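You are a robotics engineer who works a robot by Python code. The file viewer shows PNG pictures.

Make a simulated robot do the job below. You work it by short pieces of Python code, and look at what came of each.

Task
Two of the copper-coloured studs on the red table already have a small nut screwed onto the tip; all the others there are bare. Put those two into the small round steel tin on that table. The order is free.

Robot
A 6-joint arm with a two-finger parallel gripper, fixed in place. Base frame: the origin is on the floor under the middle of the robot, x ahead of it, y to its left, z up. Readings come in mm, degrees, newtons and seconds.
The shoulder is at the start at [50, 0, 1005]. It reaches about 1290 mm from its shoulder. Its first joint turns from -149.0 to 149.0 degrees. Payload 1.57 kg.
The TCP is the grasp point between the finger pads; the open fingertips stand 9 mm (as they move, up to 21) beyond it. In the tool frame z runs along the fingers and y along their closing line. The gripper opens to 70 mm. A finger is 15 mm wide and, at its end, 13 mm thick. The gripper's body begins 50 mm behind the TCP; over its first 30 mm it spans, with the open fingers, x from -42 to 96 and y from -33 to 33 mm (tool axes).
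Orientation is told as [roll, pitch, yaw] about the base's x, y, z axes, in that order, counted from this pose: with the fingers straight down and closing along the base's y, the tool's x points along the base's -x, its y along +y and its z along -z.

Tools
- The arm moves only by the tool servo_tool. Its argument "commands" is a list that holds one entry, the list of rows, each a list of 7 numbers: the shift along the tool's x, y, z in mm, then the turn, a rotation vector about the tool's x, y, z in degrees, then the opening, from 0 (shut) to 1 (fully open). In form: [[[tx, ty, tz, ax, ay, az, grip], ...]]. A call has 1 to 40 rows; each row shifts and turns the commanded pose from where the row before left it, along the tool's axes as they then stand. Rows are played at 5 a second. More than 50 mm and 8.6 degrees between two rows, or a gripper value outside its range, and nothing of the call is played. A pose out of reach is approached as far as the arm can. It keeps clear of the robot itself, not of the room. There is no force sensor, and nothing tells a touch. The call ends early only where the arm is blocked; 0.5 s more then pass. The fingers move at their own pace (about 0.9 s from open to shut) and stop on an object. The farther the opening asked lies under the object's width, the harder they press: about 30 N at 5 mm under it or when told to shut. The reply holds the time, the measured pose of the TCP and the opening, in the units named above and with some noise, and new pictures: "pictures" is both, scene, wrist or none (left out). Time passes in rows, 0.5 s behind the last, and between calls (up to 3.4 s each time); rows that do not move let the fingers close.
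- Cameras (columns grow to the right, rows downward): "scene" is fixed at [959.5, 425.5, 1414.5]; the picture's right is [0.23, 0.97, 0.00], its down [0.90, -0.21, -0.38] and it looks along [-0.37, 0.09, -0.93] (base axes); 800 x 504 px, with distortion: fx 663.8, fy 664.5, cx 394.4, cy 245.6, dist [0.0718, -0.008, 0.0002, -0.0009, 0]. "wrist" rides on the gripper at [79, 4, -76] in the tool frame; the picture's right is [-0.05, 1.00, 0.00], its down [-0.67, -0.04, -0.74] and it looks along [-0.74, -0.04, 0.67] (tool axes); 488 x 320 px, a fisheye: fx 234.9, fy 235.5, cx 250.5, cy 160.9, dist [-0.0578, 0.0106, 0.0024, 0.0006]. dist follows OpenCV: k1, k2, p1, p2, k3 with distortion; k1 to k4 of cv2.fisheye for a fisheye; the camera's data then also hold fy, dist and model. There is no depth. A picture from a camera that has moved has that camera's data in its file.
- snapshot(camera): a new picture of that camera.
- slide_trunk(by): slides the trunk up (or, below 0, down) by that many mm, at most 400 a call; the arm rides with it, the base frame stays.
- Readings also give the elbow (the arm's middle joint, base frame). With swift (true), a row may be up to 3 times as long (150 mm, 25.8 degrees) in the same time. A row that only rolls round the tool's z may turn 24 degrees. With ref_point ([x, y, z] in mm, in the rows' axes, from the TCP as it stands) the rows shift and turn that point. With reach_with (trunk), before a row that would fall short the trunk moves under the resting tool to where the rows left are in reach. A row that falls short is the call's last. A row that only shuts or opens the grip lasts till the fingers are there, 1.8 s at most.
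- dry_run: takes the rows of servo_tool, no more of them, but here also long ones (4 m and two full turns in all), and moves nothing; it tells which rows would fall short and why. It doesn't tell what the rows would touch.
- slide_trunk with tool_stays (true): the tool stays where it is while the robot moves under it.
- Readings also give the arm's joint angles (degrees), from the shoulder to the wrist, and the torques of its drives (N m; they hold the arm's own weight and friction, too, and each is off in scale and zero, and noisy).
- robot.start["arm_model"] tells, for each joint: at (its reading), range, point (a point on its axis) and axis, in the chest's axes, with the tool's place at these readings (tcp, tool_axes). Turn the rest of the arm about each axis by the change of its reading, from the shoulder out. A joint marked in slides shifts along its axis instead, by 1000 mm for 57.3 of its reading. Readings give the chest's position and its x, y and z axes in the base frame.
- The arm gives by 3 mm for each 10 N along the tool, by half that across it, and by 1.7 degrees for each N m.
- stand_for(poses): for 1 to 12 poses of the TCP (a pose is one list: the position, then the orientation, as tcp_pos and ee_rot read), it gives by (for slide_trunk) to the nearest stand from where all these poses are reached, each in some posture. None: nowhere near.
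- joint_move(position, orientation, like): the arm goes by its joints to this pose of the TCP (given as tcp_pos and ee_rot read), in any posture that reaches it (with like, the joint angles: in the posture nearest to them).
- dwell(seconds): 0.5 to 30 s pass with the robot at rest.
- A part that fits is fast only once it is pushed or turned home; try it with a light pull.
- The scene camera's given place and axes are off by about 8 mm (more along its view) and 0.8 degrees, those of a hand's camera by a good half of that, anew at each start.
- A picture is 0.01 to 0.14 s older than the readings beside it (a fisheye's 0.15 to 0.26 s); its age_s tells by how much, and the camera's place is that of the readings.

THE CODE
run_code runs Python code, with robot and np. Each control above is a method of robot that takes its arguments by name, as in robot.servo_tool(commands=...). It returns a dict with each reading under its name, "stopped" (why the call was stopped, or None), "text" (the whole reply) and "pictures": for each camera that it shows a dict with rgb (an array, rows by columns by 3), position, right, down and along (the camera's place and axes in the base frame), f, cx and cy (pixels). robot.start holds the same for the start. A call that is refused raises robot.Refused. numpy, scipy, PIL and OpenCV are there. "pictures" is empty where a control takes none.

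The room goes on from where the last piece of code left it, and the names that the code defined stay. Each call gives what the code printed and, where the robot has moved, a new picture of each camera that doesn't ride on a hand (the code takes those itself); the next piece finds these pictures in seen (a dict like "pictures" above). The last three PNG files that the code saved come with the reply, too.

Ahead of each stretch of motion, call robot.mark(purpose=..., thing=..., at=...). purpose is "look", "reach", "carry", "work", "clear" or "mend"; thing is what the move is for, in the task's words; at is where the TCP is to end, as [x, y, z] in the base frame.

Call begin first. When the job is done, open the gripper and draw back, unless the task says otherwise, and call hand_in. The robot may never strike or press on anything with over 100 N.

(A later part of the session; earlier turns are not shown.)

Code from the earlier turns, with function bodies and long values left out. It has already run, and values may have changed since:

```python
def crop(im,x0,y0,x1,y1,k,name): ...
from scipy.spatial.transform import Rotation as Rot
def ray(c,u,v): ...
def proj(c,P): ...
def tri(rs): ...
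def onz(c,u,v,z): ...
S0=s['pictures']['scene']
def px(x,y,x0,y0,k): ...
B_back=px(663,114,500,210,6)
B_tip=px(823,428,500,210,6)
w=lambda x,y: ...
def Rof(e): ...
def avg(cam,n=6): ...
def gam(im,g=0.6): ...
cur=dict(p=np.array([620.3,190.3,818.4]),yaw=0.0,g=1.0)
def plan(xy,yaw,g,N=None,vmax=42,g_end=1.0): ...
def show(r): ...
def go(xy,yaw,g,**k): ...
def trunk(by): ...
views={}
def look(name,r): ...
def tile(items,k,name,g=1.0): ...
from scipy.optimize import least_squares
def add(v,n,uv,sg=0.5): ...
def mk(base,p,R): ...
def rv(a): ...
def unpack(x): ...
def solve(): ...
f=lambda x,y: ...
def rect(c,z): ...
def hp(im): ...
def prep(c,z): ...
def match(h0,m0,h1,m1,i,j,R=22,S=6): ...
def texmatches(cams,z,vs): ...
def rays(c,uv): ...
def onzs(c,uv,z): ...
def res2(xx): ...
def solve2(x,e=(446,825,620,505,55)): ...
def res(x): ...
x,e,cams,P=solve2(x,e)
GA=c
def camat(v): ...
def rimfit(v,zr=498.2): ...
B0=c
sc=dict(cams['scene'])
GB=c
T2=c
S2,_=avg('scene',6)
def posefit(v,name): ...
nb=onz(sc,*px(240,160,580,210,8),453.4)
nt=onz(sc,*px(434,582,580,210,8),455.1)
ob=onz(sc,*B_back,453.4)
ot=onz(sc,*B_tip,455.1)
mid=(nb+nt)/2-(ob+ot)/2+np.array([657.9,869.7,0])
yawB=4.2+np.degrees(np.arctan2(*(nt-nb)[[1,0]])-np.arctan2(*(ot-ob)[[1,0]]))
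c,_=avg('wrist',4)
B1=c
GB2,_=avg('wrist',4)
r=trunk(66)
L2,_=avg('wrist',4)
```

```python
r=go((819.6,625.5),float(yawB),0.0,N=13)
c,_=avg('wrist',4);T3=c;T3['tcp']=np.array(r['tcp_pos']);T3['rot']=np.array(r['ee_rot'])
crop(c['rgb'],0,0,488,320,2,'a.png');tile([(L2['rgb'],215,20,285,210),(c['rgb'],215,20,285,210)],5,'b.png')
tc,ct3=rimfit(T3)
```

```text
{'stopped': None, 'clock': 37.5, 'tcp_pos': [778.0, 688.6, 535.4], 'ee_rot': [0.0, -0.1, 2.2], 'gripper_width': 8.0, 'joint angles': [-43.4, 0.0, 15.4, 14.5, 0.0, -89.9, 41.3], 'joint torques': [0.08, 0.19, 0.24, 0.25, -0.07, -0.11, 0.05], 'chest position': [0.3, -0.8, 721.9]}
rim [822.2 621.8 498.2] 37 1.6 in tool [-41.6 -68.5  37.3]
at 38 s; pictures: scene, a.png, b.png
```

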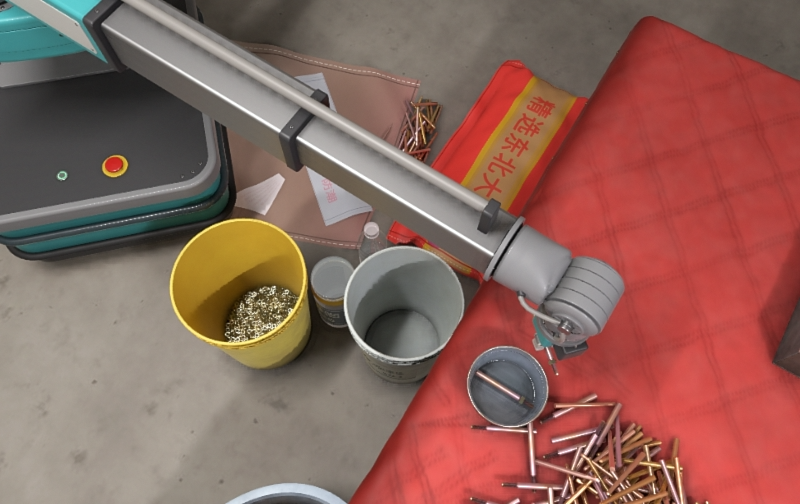

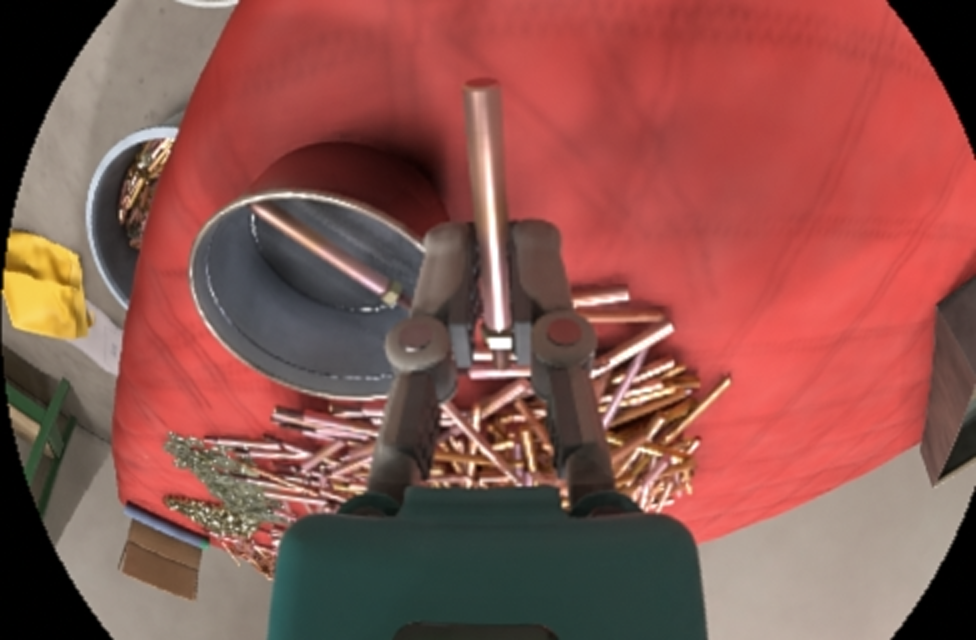

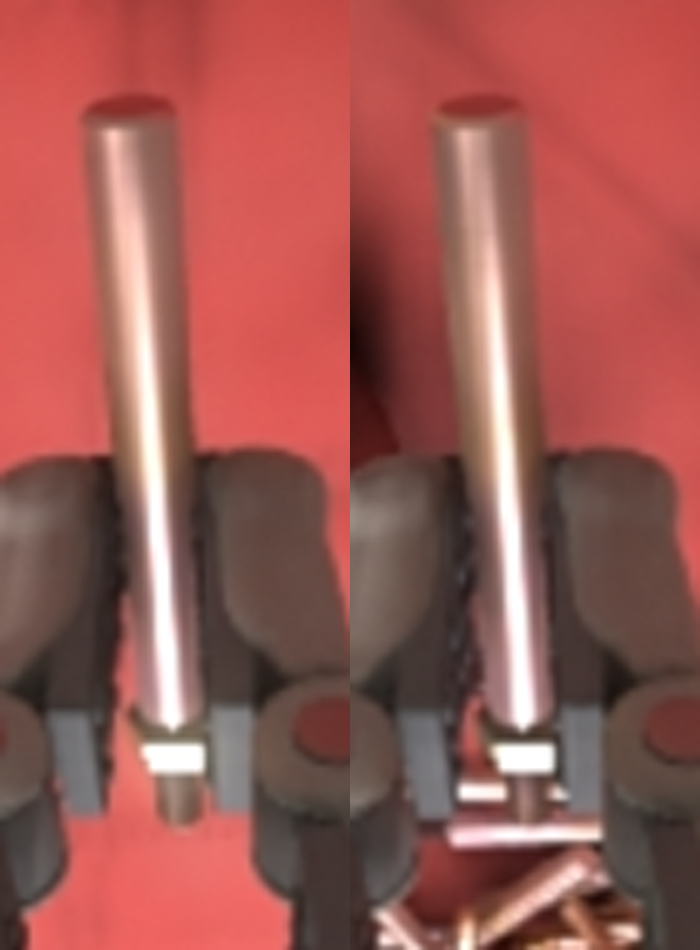

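```python
print(r['text']);print({k:v for k,v in r.items() if k not in('text','pictures')})
print(cur)
```

```text
clock: 37.5
tcp_pos: [778.0, 688.6, 535.4]
ee_rot: [0.0, -0.1, 2.2]
gripper_width: 8.0
joint angles: [-43.4, 0.0, 15.4, 14.5, 0.0, -89.9, 41.3]
joint torques: [0.08, 0.19, 0.24, 0.25, -0.07, -0.11, 0.05]
elbow: [706.4, 619.5, 720.7]
out of reach, approached as far as the arm can: row 9 (row 9: the arm can't take that pose from this posture; short by 11.0 mm and 0.0 degrees)
joints allow a turn about the tool's z of: [130.0, -210.0]
trunk travel left (down, up): [-216.0, 754.0]
chest position: [0.3, -0.8, 721.9]
chest axes: [[1.0, 0.0, -0.0001], [0.0, 1.0, -0.0001], [0.0001, 0.0001, 1.0]]
{'stopped': None, 'clock': 37.5, 'tcp_pos': [778.0, 688.6, 535.4], 'ee_rot': [0.0, -0.1, 2.2], 'gripper_width': 8.0, 'joint angles': [-43.4, 0.0, 15.4, 14.5, 0.0, -89.9, 41.3], 'joint torques': [0.08, 0.19, 0.24, 0.25, -0.07, -0.11, 0.05], 'elbow': [706.4, 619.5, 720.7], 'out of reach, approached as far as the arm can': "row 9 (row 9: the arm can't take that pose from this posture; short by 11.0 mm and 0.0 degrees)", "joints allow a turn about the tool's z of": [130.0, -210.0], 'trunk travel left (down, up)': [-216.0, 754.0], 'chest position': [0.3, -0.8, 721.9], 'chest axes': [[1.0, 0.0, -0.0001], [0.0, 1.0, -0.0001], [0.0001, 0.0001, 1.0]]}
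{'p': array([819.6, 625.5, 534.9]), 'yaw': 1.8983525282107458, 'g': 0.0}
at 38 s; pictures: none, as the robot has not moved
```

```python
Rn=Rof([0,0,2.0])
for tgt in ((1350,0),(50+1300*np.cos(np.radians(33.7)),1300*np.sin(np.radians(33.7))),(50,1300)):
    d=Rn.T@np.array([tgt[0]-778.0,tgt[1]-688.6,0])
    print(tgt,robot.dry_run(commands=[[[float(d[0]),float(d[1]),0,0,0,0,0]]])['text'])
cur['p']=np.array([778.0,688.6,534.9])
rows,_=plan((819.6,625.5),cur['yaw'],0.0,N=5);print(robot.dry_run(commands=[rows])['text'])
```

```text
(1350, 0) would fall short: row 1 (row 1: the arm can't take that pose from this posture; short by 682.0 mm and 0.0 degrees; no clear posture reaches the last pose from here; with reach_with the robot looks for a place from which the rows are in reach)
(np.float64(1131.5403587696271), np.float64(721.2977556823992)) would fall short: row 1 (row 1: joint 2, 3 at its end (1 is at the shoulder); short by 220.0 mm and 0.0 degrees; no clear posture reaches the last pose from here; with reach_with the robot looks for a place from which the rows are in reach)
(50, 1300) would fall short: row 1 (row 1: the arm can't take that pose from this posture; short by 750.0 mm and 0.0 degrees; no clear posture reaches the last pose from here; with reach_with the robot looks for a place from which the rows are in reach)
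would fall short: row 5 (row 5: the arm can't take that pose from this posture; short by 8.0 mm and 0.0 degrees; no clear posture reaches the last pose from here; with reach_with the robot looks for a place from which the rows are in reach)
at 38 s; pictures: scene
```

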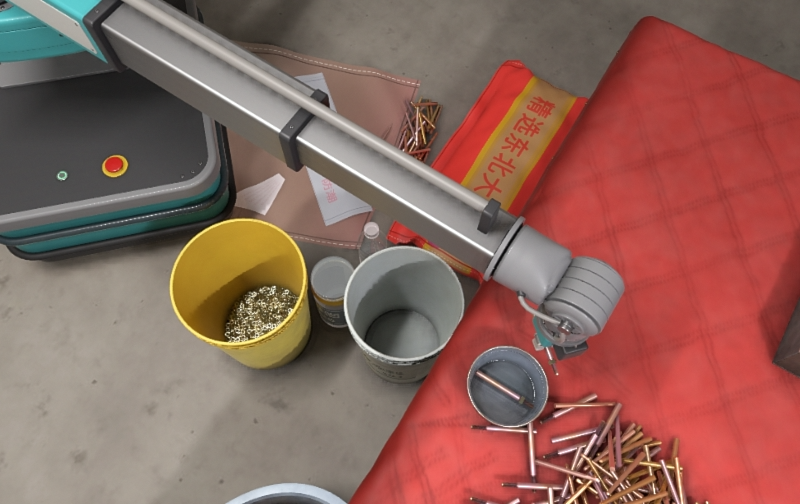

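```python
for dz in (-3,-2,-1.5,-1,-0.5,-0.2,0,0.2,0.5,1,1.5,2,3):
    rr=[list(q) for q in rows];L=sum(np.hypot(q[0],q[1]) for q in rr)
    for q in rr: q[2]=float(dz*np.hypot(q[0],q[1])/L)
    print(dz,robot.dry_run(commands=[rr])['text'][:110],'|',robot.dry_run(commands=[[[0,0,dz,0,0,0,0]]])['text'][:110])
```

```text
-3 every row is in reach | every row is in reach
-2 every row is in reach | every row is in reach
-1.5 every row is in reach | every row is in reach
-1 every row is in reach | every row is in reach
-0.5 every row is in reach | every row is in reach
-0.2 would fall short: row 5 (row 5: the arm can't take that pose from this posture; short by 8.0 mm and 0.0 degree | every row is in reach
0 would fall short: row 5 (row 5: the arm can't take that pose from this posture; short by 8.0 mm and 0.0 degree | every row is in reach
0.2 would fall short: row 5 (row 5: the arm can't take that pose from this posture; short by 8.0 mm and 0.0 degree | every row is in reach
0.5 would fall short: row 4 (row 4: the arm can't take that pose from this posture; short by 9.0 mm and 0.0 degree | every row is in reach
1 would fall short: row 3 (row 3: the arm can't take that pose from this posture; short by 12.0 mm and 0.0 degre | every row is in reach
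1.5 would fall short: row 3 (row 3: the arm can't take that pose from this posture; short by 12.0 mm and 0.0 degre | every row is in reach
2 would fall short: row 3 (row 3: the arm can't take that pose from this posture; short by 12.0 mm and 0.0 degre | every row is in reach
3 would fall short: row 3 (row 3: the arm can't take that pose from this posture; short by 23.0 mm and 0.0 degre | would fall short: row 1 (row 1: the arm can't take that pose from this posture; short by 4.0 mm and 0.0 degree
at 38 s; pictures: scene
```

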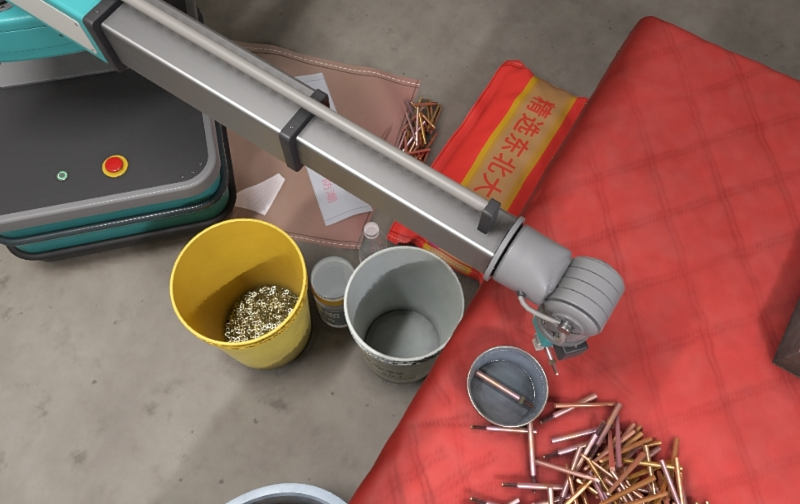

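```python
rr=[list(q) for q in rows];rr[0][2]=-1.0;rr[1][2]=-0.5
rr.append([0,0,0,0,0,0,0.0])
print(robot.dry_run(commands=[rr])['text'])
robot.mark(purpose='carry',thing='second stud with a nut, to the steel tin',at=[820,626,494])
r=robot.servo_tool(commands=[rr]);print(r['text']);cur['p']=np.array([819.6,625.5,534.9])
c,_=avg('wrist',4);T3=c;T3['tcp']=np.array(r['tcp_pos']);T3['rot']=np.array(r['ee_rot'])
crop(c['rgb'],0,0,488,320,2,'a.png')
tc,ct3=rimfit(T3)
cT2=posefit(T2,'T2')
print('back',tri([ray(sc,*px(185,362,458,336,10)),ray(cT2,*px(392,80,0,0,2))]))
print('tip',tri([ray(sc,*px(750,705,458,336,10)),ray(cT2,*px(571,239,0,0,2))]))
```

```text
every row is in reach
clock: 39.1
tcp_pos: [818.0, 626.9, 535.7]
ee_rot: [0.0, -0.1, 2.0]
gripper_width: 8.0
joint angles: [-39.2, 0.0, 15.1, 14.2, 0.0, -89.9, 37.0]
joint torques: [0.17, 0.21, -0.17, -0.15, -0.01, -0.04, 0.02]
elbow: [740.3, 561.5, 723.3]
joints allow a turn about the tool's z of: [130.0, -210.0]
trunk travel left (down, up): [-216.0, 754.0]
chest position: [0.3, -0.8, 721.9]
chest axes: [[1.0, 0.0, -0.0002], [0.0, 1.0, -0.0001], [0.0002, 0.0001, 1.0]]
rim [820.6 626.2 499.2] 44 0.17 in tool [-2.5 -0.8 36.5]
T2 68 tcp fit [816.4 628.6 534.6] read [819.  625.3 534.3] [ 0.19 -0.14  4.11]
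back (array([786.37812779, 595.50289016, 466.57575234]), [0.7, 0.7])
tip (array([849.72006056, 657.76229663, 467.94807172]), [0.2, 0.2])
at 39 s; pictures: scene, a.png
```

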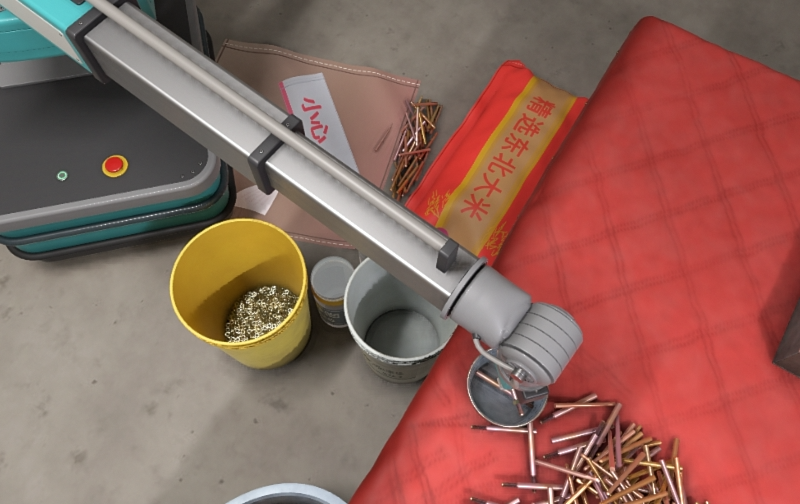

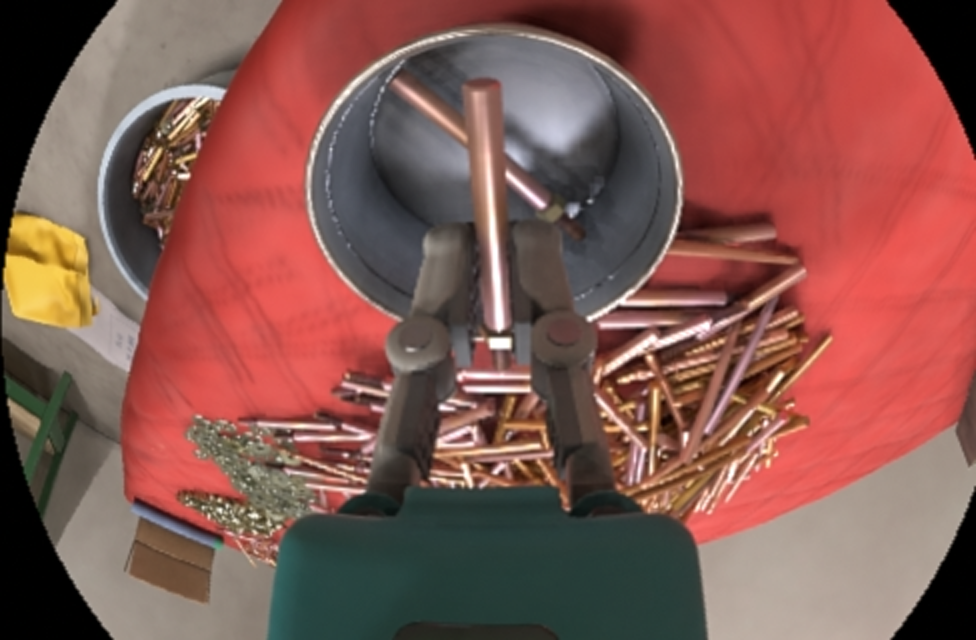

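```python
robot.mark(purpose='carry',thing='second stud with a nut, into the steel tin',at=[818,627,498])
r=trunk(-38)
robot.mark(purpose='clear',thing='second stud with a nut',at=[818,627,620])
r=robot.servo_tool(commands=[[[0,0,0,0,0,0,0.4]]]);cur['g']=0.4;show(r)
c,_=avg('wrist',3);crop(c['rgb'],0,0,488,320,2,'a.png')
r=trunk(125)
c,_=avg('wrist',3);crop(c['rgb'],0,0,488,320,2,'b.png')
```

```text
{'stopped': None, 'clock': 40.2, 'tcp_pos': [817.8, 624.7, 495.7], 'ee_rot': [0.0, -0.1, 2.0], 'gripper_width': 8.0, 'joint angles': [-39.2, 0.0, 15.1, 14.2, 0.0, -89.9, 37.0], 'joint torques': [-0.04, 0.18, 0.13, -0.11, 0.02, -0.01, 0.01], 'chest position': [-0.1, -0.3, 682.8]}
{'stopped': None, 'clock': 40.9, 'tcp_pos': [818.1, 625.5, 496.6], 'ee_rot': [0.0, -0.1, 2.0], 'gripper_width': 27.4, 'joint angles': [-39.2, 0.0, 15.1, 14.2, 0.0, -89.9, 37.0], 'joint torques': [-0.22, 0.21, 0.16, -0.25, 0.0, -0.01, 0.01], 'chest position': [-0.1, 0.2, 683.7]}
{'stopped': None, 'clock': 42.9, 'tcp_pos': [817.6, 624.9, 622.7], 'ee_rot': [0.0, -0.1, 2.0], 'gripper_width': 27.4, 'joint angles': [-39.2, 0.0, 15.1, 14.2, 0.0, -89.9, 37.1], 'joint torques': [-0.04, 0.2, -0.07, 0.0, 0.01, -0.01, 0.01], 'chest position': [-1.3, -0.1, 809.0]}
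at 43 s; pictures: scene, a.png, b.png
```

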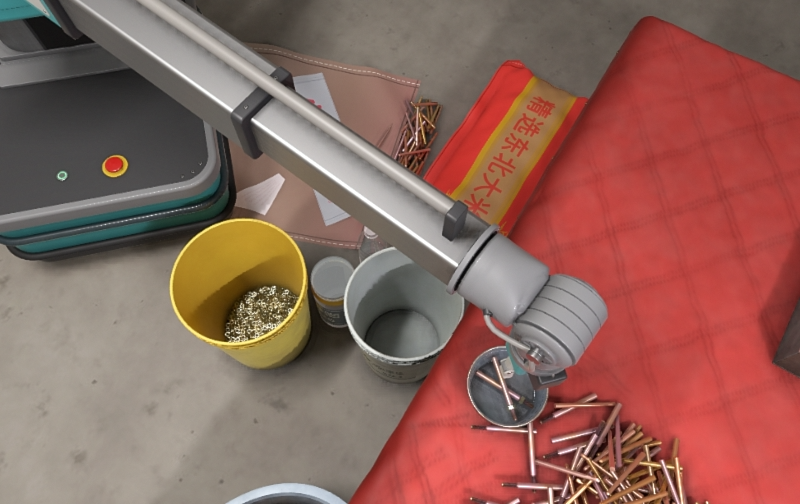

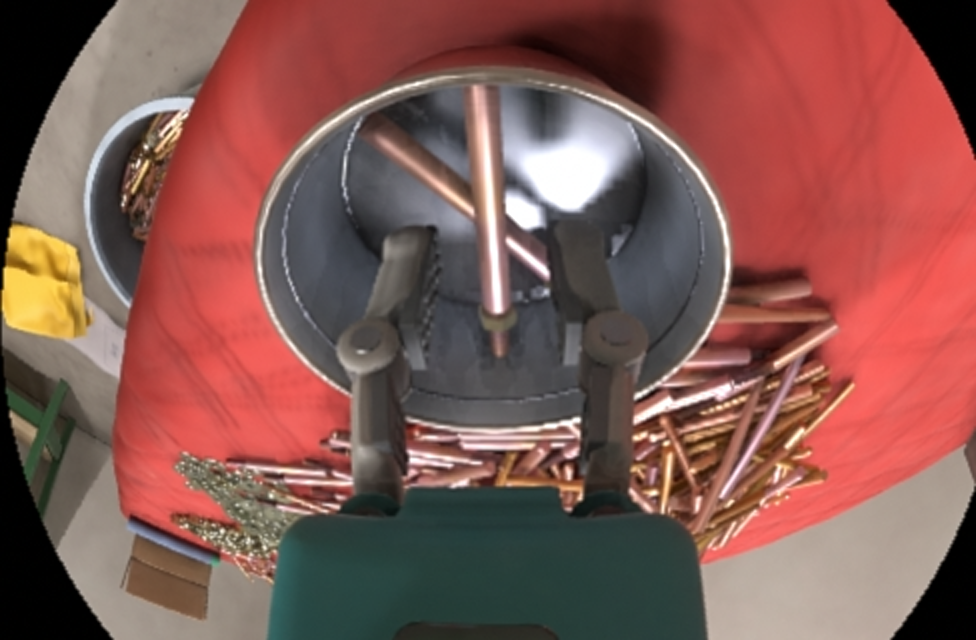

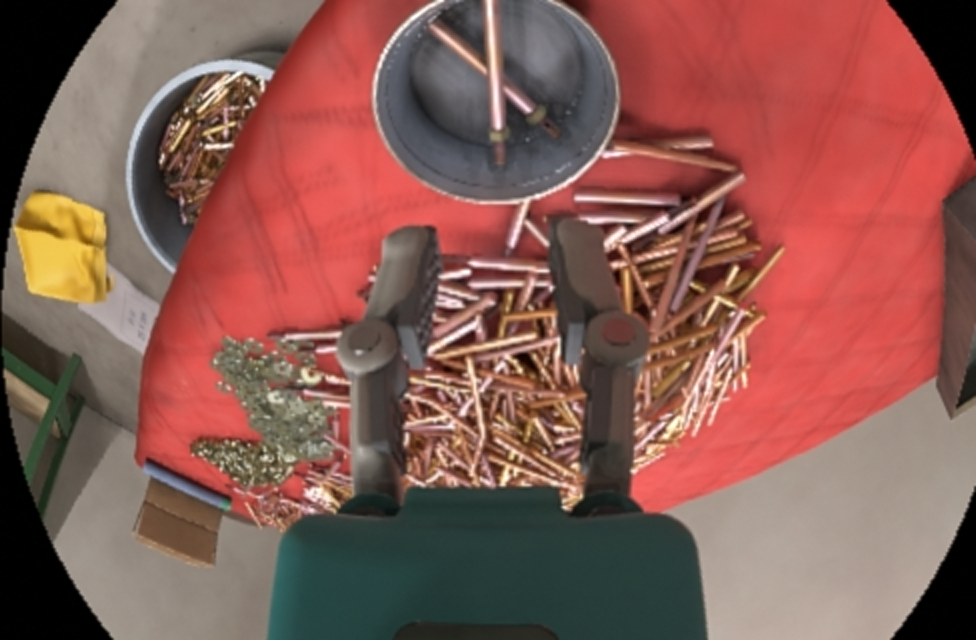

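```python
F=c;F['tcp']=np.array(r['tcp_pos']);F['rot']=np.array(r['ee_rot'])
cur['p']=np.array([817.8,625.2,622.0])
robot.mark(purpose='clear',thing='the steel tin with both studs',at=[725,550,622])
r=go((725,550),cur['yaw'],1.0,N=5)
print(r['text'])
S3,_=avg('scene',5)
tile([(S0['rgb'],450,330,620,504),(S3['rgb'],450,330,620,504)],4,'a.png',0.8)
tile([(S3['rgb'],458,336,558,436)],10,'b.png',0.8)
tile([(F['rgb'],180,0,320,110)],7,'c.png',0.8)
```

```text
{'stopped': None, 'clock': 44.4, 'tcp_pos': [724.5, 551.5, 622.4], 'ee_rot': [0.1, -0.2, 2.0], 'gripper_width': 69.5, 'joint angles': [-39.2, 0.0, 11.6, 10.8, 0.0, -89.8, 37.1], 'joint torques': [-0.12, 0.17, 0.27, 0.24, 0.0, -0.11, 0.02], 'chest position': [-1.3, -0.1, 809.0]}
clock: 44.4
tcp_pos: [724.5, 551.5, 622.4]
ee_rot: [0.1, -0.2, 2.0]
gripper_width: 69.5
joint angles: [-39.2, 0.0, 11.6, 10.8, 0.0, -89.8, 37.1]
joint torques: [-0.12, 0.17, 0.27, 0.24, 0.0, -0.11, 0.02]
elbow: [649.0, 489.1, 810.0]
joints allow a turn about the tool's z of: [130.0, -210.0]
trunk travel left (down, up): [-303.0, 667.0]
chest position: [-1.3, -0.1, 809.0]
chest axes: [[1.0, 0.0, -0.0001], [0.0, 1.0, -0.0001], [0.0001, 0.0001, 1.0]]
at 44 s; pictures: scene, a.png, b.png, c.png
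```

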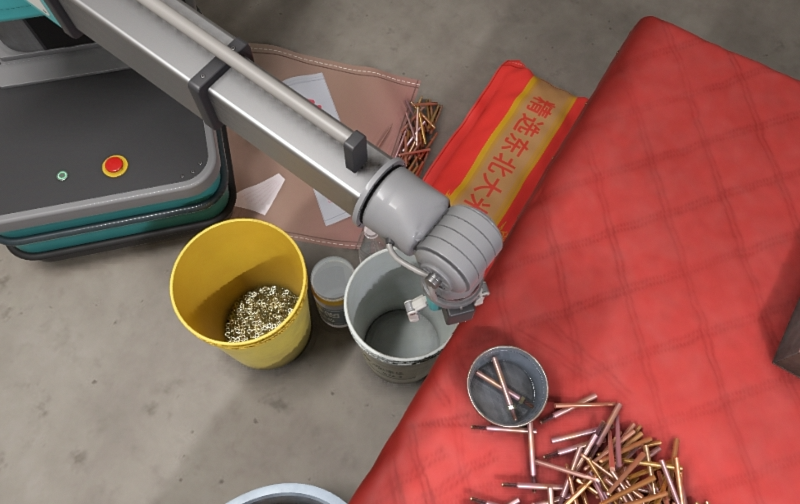

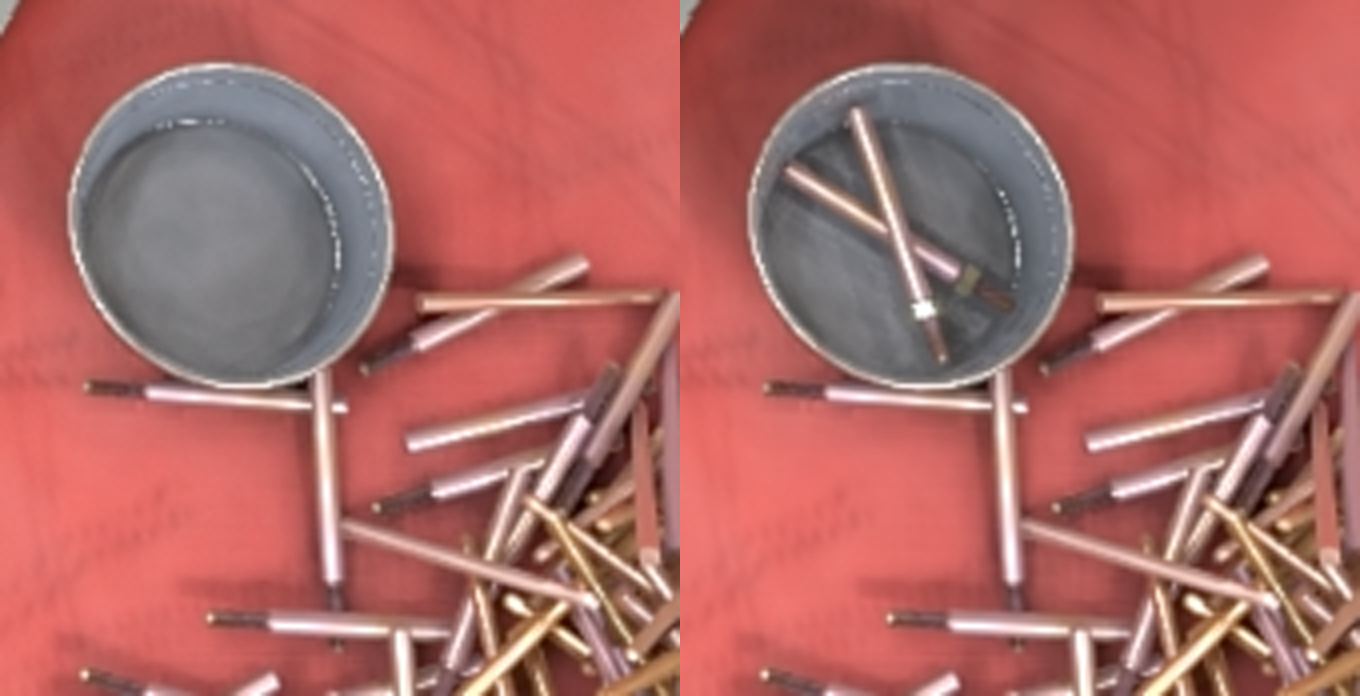

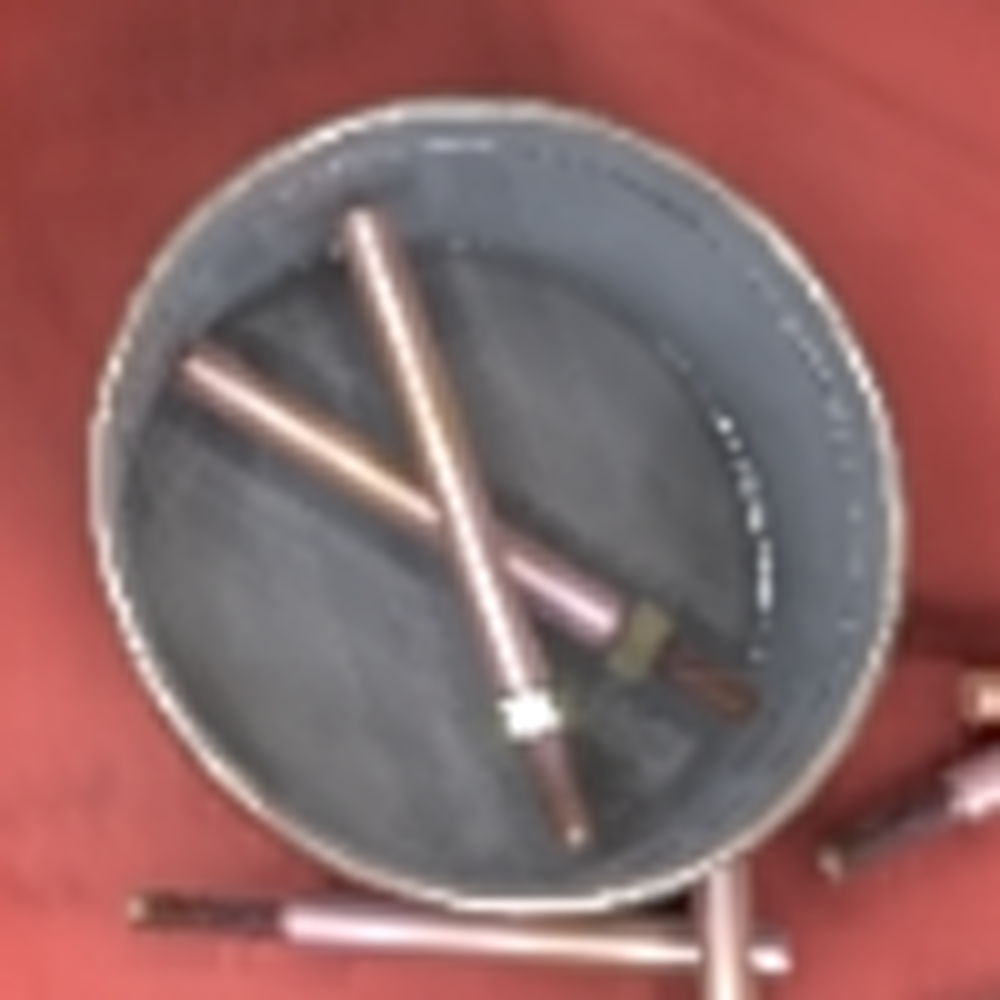

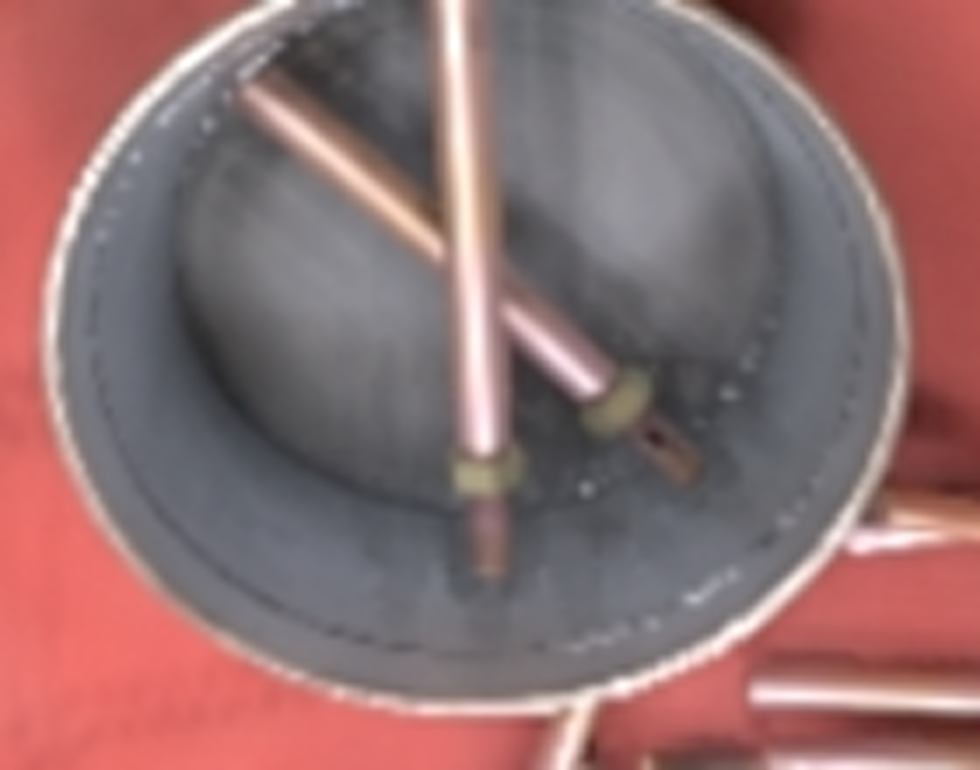

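Request:
hand_in()

```text
Handed in.
```

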